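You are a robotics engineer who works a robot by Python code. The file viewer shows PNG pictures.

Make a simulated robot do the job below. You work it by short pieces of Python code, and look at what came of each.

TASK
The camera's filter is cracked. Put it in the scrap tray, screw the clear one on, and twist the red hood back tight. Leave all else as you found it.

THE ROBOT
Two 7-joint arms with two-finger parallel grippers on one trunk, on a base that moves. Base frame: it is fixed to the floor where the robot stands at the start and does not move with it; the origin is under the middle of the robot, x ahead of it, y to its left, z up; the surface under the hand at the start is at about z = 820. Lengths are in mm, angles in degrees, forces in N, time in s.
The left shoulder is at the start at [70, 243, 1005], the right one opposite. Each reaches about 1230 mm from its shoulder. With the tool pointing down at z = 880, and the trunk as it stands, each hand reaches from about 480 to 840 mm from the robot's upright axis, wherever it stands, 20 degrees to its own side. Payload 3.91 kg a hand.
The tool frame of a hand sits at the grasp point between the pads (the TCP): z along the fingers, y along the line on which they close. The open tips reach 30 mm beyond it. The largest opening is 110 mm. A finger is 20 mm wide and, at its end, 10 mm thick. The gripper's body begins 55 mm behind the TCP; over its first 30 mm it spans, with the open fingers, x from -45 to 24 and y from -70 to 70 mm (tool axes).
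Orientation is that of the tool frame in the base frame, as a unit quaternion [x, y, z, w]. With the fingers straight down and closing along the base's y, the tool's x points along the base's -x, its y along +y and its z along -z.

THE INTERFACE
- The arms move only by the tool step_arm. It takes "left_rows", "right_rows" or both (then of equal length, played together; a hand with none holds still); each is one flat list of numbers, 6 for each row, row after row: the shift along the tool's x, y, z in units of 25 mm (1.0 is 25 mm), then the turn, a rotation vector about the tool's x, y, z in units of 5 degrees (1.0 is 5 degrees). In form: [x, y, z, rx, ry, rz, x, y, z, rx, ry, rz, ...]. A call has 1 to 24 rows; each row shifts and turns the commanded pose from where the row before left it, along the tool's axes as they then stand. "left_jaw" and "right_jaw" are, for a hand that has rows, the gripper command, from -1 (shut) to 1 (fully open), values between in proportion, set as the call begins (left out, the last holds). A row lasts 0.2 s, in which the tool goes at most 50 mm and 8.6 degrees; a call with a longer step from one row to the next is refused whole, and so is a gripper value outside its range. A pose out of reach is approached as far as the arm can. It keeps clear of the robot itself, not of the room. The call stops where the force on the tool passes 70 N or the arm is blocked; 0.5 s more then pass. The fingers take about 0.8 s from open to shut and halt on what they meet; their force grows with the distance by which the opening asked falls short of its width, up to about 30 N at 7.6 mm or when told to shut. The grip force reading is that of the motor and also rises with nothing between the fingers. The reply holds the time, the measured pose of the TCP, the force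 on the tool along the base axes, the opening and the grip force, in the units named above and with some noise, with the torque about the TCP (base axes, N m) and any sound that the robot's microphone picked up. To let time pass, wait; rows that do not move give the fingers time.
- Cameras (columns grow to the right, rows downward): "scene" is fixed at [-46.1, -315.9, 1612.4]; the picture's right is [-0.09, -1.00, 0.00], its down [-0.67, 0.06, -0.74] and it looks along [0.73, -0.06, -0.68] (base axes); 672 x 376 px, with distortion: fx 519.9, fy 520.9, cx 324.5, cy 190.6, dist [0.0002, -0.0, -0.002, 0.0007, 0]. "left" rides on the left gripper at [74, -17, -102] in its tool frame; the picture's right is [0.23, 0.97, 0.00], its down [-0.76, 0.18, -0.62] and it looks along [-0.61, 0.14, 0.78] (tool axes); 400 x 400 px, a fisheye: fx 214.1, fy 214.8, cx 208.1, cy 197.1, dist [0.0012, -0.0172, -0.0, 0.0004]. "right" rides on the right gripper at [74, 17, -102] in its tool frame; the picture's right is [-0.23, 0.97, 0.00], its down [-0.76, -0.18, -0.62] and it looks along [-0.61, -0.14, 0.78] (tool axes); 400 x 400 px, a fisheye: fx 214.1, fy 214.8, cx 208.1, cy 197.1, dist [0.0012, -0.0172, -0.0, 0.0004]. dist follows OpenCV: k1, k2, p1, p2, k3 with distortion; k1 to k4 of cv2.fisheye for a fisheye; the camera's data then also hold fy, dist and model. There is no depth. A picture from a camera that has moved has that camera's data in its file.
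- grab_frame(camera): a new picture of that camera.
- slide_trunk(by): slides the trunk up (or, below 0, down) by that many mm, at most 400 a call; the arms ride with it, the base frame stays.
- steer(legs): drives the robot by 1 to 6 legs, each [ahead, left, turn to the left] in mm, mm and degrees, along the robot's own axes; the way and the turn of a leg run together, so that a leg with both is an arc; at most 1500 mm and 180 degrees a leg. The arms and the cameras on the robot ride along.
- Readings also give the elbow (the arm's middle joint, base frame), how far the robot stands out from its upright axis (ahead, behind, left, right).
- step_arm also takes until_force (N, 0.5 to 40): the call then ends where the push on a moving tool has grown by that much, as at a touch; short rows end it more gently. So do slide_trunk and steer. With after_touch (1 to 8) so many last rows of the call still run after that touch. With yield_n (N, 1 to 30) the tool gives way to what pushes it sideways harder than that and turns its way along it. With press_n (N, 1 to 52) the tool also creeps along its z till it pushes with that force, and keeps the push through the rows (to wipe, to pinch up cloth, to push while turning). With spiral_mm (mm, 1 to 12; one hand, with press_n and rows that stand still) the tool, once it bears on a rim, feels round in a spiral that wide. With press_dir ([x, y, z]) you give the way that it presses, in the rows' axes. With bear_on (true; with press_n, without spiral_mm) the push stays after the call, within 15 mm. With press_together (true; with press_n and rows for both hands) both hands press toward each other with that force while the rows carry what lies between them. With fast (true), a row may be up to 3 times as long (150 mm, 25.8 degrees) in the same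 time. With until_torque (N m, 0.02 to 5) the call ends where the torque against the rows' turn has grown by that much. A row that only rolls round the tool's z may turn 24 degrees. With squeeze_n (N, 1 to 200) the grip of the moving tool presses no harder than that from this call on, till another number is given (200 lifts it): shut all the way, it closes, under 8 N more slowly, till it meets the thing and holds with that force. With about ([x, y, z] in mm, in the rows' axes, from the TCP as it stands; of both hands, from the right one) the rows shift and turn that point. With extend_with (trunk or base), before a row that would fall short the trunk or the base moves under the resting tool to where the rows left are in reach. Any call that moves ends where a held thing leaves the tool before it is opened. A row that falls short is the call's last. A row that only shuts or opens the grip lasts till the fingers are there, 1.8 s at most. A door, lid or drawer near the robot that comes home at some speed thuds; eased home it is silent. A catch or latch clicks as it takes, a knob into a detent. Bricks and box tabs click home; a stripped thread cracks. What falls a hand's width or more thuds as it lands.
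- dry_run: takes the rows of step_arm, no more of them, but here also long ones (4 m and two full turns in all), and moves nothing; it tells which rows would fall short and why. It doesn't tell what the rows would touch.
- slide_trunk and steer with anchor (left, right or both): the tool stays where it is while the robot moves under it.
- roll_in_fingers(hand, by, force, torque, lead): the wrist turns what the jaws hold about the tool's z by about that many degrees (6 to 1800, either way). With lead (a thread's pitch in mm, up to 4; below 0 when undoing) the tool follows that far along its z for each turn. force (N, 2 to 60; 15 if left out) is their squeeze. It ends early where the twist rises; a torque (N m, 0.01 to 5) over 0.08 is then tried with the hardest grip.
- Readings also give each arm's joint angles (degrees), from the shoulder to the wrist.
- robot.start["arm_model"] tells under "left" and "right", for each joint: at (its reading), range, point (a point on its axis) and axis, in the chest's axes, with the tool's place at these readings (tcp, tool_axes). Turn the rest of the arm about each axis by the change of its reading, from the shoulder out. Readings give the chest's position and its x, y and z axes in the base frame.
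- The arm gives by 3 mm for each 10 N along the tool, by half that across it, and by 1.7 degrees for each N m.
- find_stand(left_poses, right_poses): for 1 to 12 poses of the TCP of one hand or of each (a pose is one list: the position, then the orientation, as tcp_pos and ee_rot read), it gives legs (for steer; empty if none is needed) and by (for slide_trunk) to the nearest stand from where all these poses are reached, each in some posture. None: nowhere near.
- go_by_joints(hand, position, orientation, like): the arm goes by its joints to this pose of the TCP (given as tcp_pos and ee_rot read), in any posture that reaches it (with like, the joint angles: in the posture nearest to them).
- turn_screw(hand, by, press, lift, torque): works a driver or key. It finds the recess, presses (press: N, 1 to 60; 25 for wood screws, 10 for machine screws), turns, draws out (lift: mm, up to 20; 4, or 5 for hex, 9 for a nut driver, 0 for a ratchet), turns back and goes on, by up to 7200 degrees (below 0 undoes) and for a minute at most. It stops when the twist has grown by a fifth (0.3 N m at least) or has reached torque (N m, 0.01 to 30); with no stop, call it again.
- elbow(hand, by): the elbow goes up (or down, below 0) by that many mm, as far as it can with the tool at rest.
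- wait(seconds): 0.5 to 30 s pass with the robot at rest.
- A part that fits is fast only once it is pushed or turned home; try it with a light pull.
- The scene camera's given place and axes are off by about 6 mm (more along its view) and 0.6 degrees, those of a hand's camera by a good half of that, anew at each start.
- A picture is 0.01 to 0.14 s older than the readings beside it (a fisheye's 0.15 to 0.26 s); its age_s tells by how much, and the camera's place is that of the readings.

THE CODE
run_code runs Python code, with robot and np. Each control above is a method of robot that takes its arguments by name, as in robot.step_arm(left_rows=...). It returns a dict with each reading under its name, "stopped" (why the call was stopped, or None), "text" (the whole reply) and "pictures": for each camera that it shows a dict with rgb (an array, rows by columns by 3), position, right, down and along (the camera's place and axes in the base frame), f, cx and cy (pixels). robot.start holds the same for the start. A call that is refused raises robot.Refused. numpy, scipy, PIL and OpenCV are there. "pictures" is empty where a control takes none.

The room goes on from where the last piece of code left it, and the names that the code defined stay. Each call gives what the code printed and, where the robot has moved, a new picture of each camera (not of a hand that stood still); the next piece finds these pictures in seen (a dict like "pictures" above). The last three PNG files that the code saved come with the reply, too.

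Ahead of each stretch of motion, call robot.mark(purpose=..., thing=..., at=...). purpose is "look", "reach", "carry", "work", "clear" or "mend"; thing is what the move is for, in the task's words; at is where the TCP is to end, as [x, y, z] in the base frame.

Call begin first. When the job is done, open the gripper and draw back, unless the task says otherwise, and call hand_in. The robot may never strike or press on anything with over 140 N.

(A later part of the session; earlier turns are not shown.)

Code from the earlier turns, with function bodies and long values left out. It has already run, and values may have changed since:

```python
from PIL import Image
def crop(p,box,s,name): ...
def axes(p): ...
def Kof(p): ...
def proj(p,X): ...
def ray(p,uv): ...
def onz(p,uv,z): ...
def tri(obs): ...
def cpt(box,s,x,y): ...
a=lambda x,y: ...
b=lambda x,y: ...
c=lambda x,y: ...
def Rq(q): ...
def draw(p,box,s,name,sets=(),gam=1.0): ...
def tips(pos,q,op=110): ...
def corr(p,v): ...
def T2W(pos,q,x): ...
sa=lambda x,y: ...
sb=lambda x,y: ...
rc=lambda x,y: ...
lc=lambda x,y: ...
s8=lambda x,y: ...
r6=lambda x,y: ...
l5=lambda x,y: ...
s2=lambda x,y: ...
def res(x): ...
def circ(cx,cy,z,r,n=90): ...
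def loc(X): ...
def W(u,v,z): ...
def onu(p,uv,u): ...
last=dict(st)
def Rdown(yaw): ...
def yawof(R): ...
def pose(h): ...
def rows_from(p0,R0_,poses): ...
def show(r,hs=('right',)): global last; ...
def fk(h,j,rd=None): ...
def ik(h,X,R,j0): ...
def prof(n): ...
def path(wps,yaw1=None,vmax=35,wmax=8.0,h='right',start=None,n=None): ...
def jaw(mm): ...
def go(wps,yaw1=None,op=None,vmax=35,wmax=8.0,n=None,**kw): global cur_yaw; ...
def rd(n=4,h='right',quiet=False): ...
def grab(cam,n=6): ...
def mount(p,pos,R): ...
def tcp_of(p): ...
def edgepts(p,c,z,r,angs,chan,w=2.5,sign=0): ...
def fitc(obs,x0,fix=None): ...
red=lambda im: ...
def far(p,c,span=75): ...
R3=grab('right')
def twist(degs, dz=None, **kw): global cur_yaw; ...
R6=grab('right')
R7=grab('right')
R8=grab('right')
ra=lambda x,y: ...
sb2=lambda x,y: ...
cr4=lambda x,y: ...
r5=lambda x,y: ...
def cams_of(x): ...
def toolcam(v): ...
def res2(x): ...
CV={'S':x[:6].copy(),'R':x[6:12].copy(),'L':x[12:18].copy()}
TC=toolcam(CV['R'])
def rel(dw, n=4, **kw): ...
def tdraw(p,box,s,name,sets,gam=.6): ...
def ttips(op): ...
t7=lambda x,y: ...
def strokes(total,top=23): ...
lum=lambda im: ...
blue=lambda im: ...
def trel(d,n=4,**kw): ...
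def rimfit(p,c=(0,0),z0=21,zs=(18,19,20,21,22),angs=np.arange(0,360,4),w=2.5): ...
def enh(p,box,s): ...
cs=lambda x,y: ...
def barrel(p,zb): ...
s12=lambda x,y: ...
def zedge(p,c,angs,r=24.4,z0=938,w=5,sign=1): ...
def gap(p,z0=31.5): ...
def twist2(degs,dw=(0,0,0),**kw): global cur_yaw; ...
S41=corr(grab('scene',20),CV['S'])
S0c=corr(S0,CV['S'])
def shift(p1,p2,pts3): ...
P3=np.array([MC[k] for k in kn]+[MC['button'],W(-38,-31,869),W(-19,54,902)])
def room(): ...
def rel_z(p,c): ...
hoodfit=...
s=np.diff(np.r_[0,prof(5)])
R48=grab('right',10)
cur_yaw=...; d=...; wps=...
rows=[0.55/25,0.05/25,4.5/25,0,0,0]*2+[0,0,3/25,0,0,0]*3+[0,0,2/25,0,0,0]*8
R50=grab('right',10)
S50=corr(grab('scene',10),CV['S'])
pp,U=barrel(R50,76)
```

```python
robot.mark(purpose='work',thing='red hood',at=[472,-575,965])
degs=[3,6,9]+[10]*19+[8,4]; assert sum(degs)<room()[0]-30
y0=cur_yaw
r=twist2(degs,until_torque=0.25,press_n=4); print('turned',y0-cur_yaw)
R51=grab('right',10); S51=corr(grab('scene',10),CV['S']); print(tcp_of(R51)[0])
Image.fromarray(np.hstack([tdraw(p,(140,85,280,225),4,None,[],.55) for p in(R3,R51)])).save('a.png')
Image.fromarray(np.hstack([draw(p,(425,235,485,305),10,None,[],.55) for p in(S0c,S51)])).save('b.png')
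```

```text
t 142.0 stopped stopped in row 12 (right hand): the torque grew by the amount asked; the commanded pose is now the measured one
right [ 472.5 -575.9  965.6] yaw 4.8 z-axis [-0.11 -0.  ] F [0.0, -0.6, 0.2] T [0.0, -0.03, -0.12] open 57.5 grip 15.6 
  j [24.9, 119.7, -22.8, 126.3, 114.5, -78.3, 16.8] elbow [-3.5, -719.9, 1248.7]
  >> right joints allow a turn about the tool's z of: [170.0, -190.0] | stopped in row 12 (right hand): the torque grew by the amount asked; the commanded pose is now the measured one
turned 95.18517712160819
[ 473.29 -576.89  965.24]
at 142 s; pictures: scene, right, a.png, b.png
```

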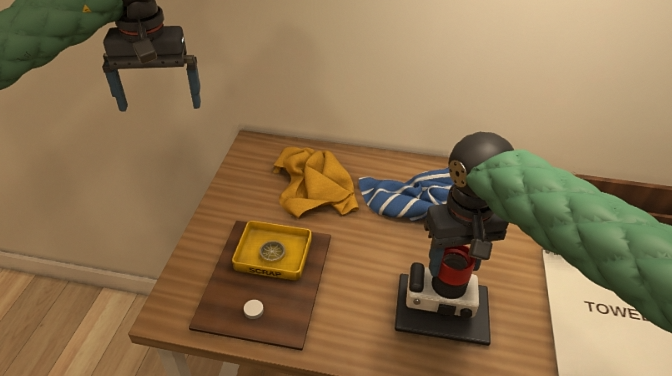

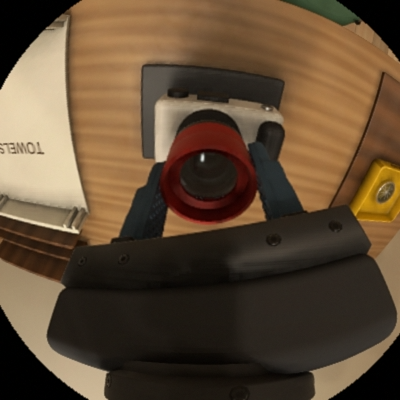

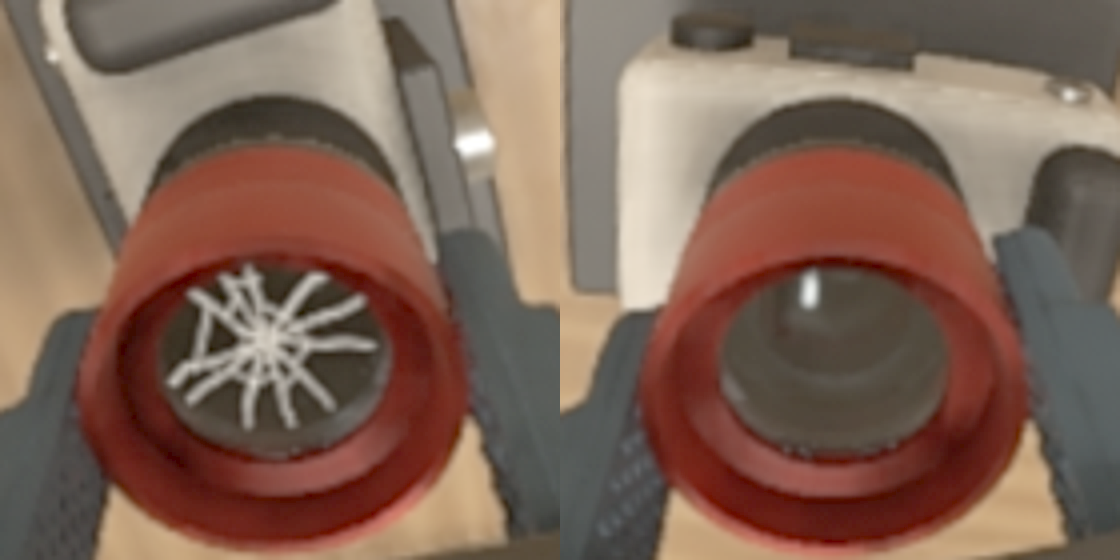

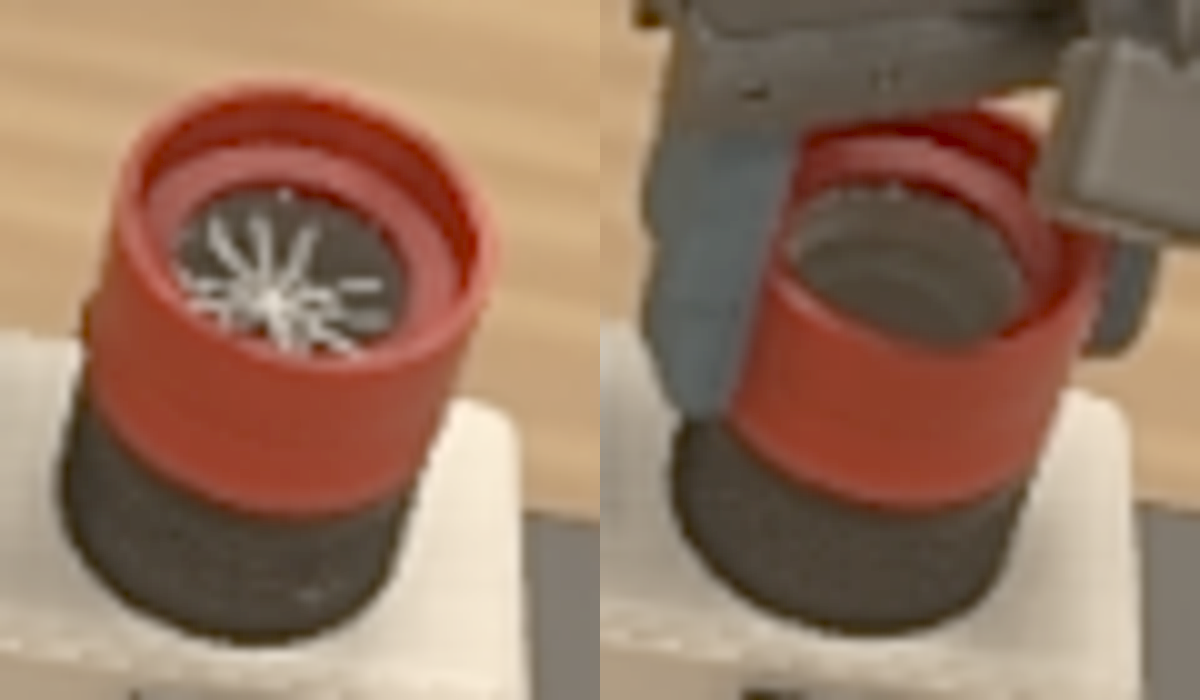

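```python
y0=cur_yaw
r=twist2([1]*4+[1.5]*12,until_torque=0.5); print('turned',y0-cur_yaw)
z0=last['right_tcp_pos'][2]
r=show(robot.step_arm(right_rows=[0,0,-1/25,0,0,0]*6,until_force=4))
R52=grab('right',10); S52=corr(grab('scene',10),CV['S']); print(tcp_of(R52)[0], shift(S41,S52,P3+[1.3,-2.3,0]).T)
Image.fromarray(np.hstack([tdraw(p,(140,85,280,225),4,None,[],.55) for p in(R51,R52)])).save('a.png')
```

```text
t 143.8 stopped stopped in row 7 (right hand): the torque grew by the amount asked; the commanded pose is now the measured one
right [ 472.7 -575.9  965.6] yaw -0.1 z-axis [-0.11  0.11] F [-2.0, -0.7, -0.9] T [-0.03, 0.0, 0.05] open 57.4 grip 18.4 
  j [24.3, 120.3, -22.7, 126.2, 114.9, -77.8, 21.3] elbow [-3.8, -716.1, 1251.5]
  >> right joints allow a turn about the tool's z of: [170.0, -200.0] | stopped in row 7 (right hand): the torque grew by the amount asked; the commanded pose is now the measured one
turned 4.929528990435607
t 145.1 stopped stopped in row 4 (right hand): the force on the tool changed by as much as was asked; the commanded pose now lies on the row's line, as far along as the tool got
right [ 472.7 -575.9  965.6] yaw -0.1 z-axis [-0.11  0.11] F [-1.9, -1.7, -0.3] T [-0.07, -0.01, 0.03] open 57.4 grip 18.0 
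  j [24.3, 120.2, -22.7, 126.2, 114.9, -77.8, 21.3] elbow [-3.8, -716.1, 1251.5]
  >> right joints allow a turn about the tool's z of: [170.0, -200.0] | stopped in row 4 (right hand): the force on the tool changed by as much as was asked; the commanded pose now lies on the row's line, as far along as the tool got
[ 472.94 -575.48  964.98] [[ 0.29 -0.28  0.4  -0.38  0.33  0.73  0.78]
 [ 1.16  0.01 -0.05 -0.13 -0.06 -0.45  0.51]]
at 145 s; pictures: scene, right, a.png
```

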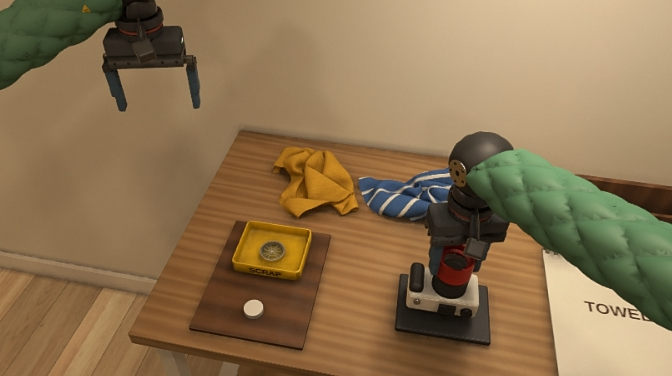

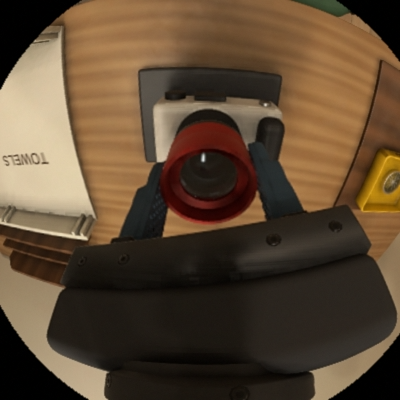

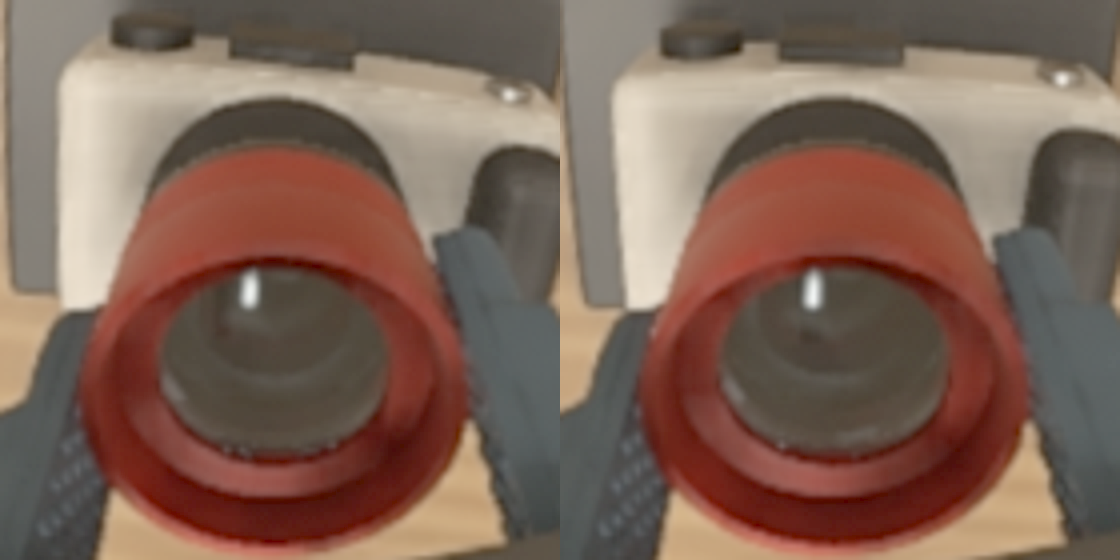

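```python
robot.mark(purpose='clear',thing='red hood',at=[480,-570,1090])
r=show(robot.step_arm(right_rows=[0]*6*2,right_jaw=jaw(85)))
rows,_=path([(473,-576,1005),(480,-570,1090)],0,vmax=25)
r=show(robot.step_arm(right_rows=rows+[0]*6,right_jaw=1))
Sf=corr(grab('scene',12),CV['S']); Rf=grab('right',10)
Image.fromarray(np.vstack([draw(p,(170,130,570,376),3,None,[],.8) for p in(S0c,Sf)])).save('a.png')
Image.fromarray(np.hstack([draw(p,(425,235,485,305),10,None,[],.55) for p in(S0c,Sf)])).save('b.png')
_=draw(Rf,(130,35,270,160),7,'c.png',[],.7)
print(shift(S0c,Sf,P3).T)
```

```text
t 145.8 stopped None
right [ 473.  -575.7  965.8] yaw 0.6 z-axis [-0.34  0.11] F [-0.1, 0.0, 0.3] T [0.01, 0.01, 0.02] open 84.5 grip 0.1 
  j [24.4, 120.1, -22.6, 126.2, 114.9, -78.0, 20.8] elbow [-3.3, -718.2, 1252.1]
  >> right joints allow a turn about the tool's z of: [170.0, -200.0]
t 147.6 stopped None
right [ 479.1 -569.3 1091. ] yaw 0.0 z-axis [0.11 0.11] F [0.8, -0.2, -0.7] T [0.0, 0.0, 0.01] open 109.7 grip 0.0 
  j [23.5, 123.7, -10.8, 119.7, 124.2, -87.4, 18.8] elbow [-13.4, -698.1, 1281.3]
  >> right joints allow a turn about the tool's z of: [170.0, -200.0]
[[ 0.88  1.59  0.64  1.6   1.13  2.2   0.93]
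 [-2.7  -2.56 -1.59 -2.35 -2.75 -3.25 -2.59]]
at 148 s; pictures: scene, right, a.png, b.png, c.png
```

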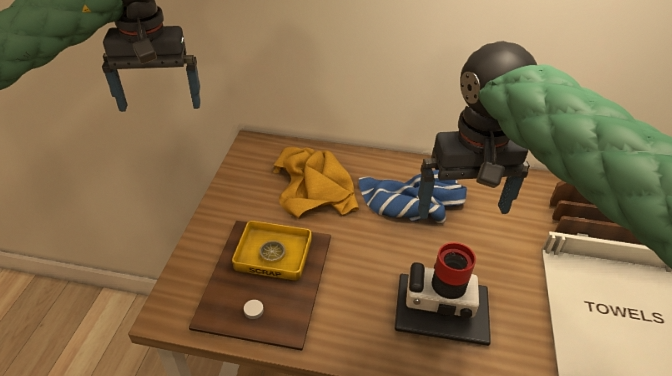

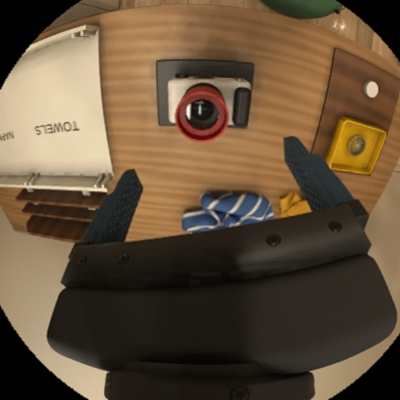

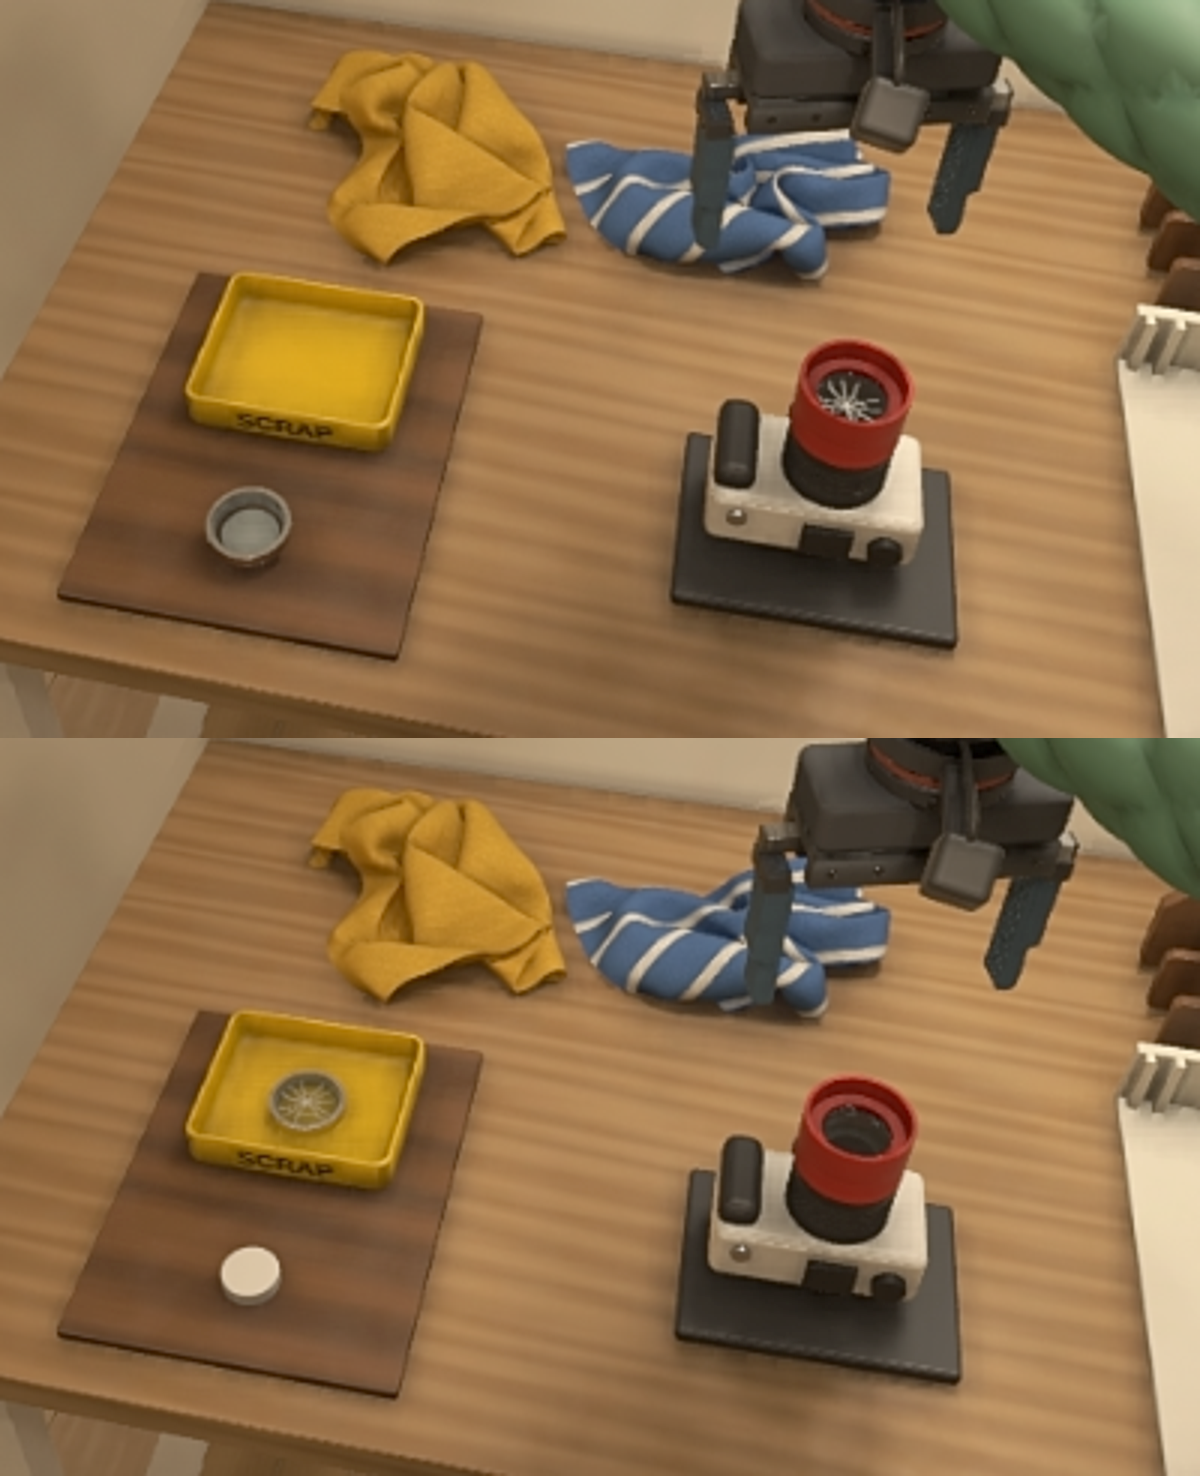

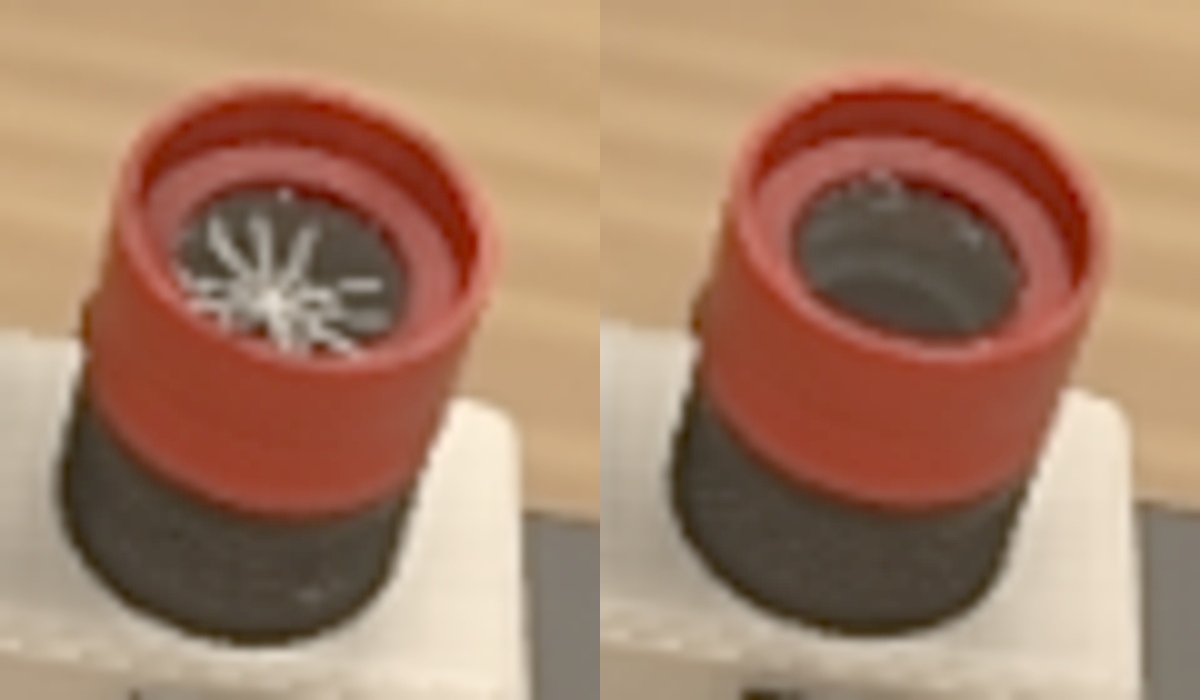

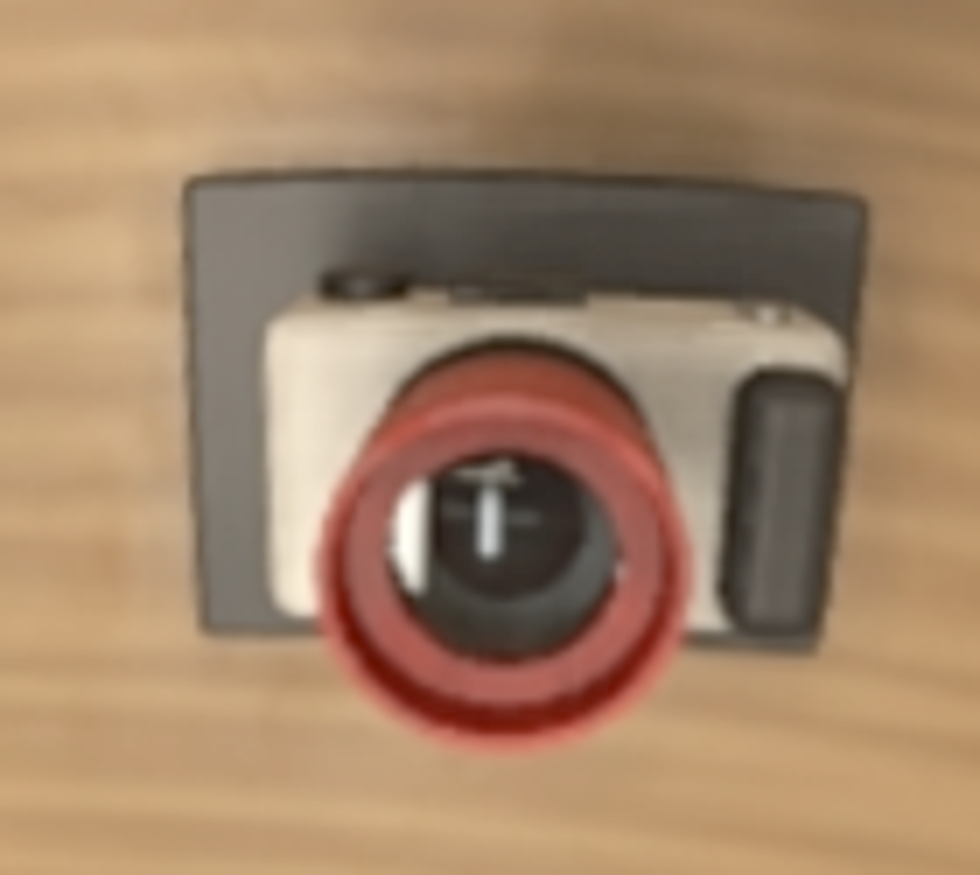

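Request:
hand_in()

```text
Handed in.
```

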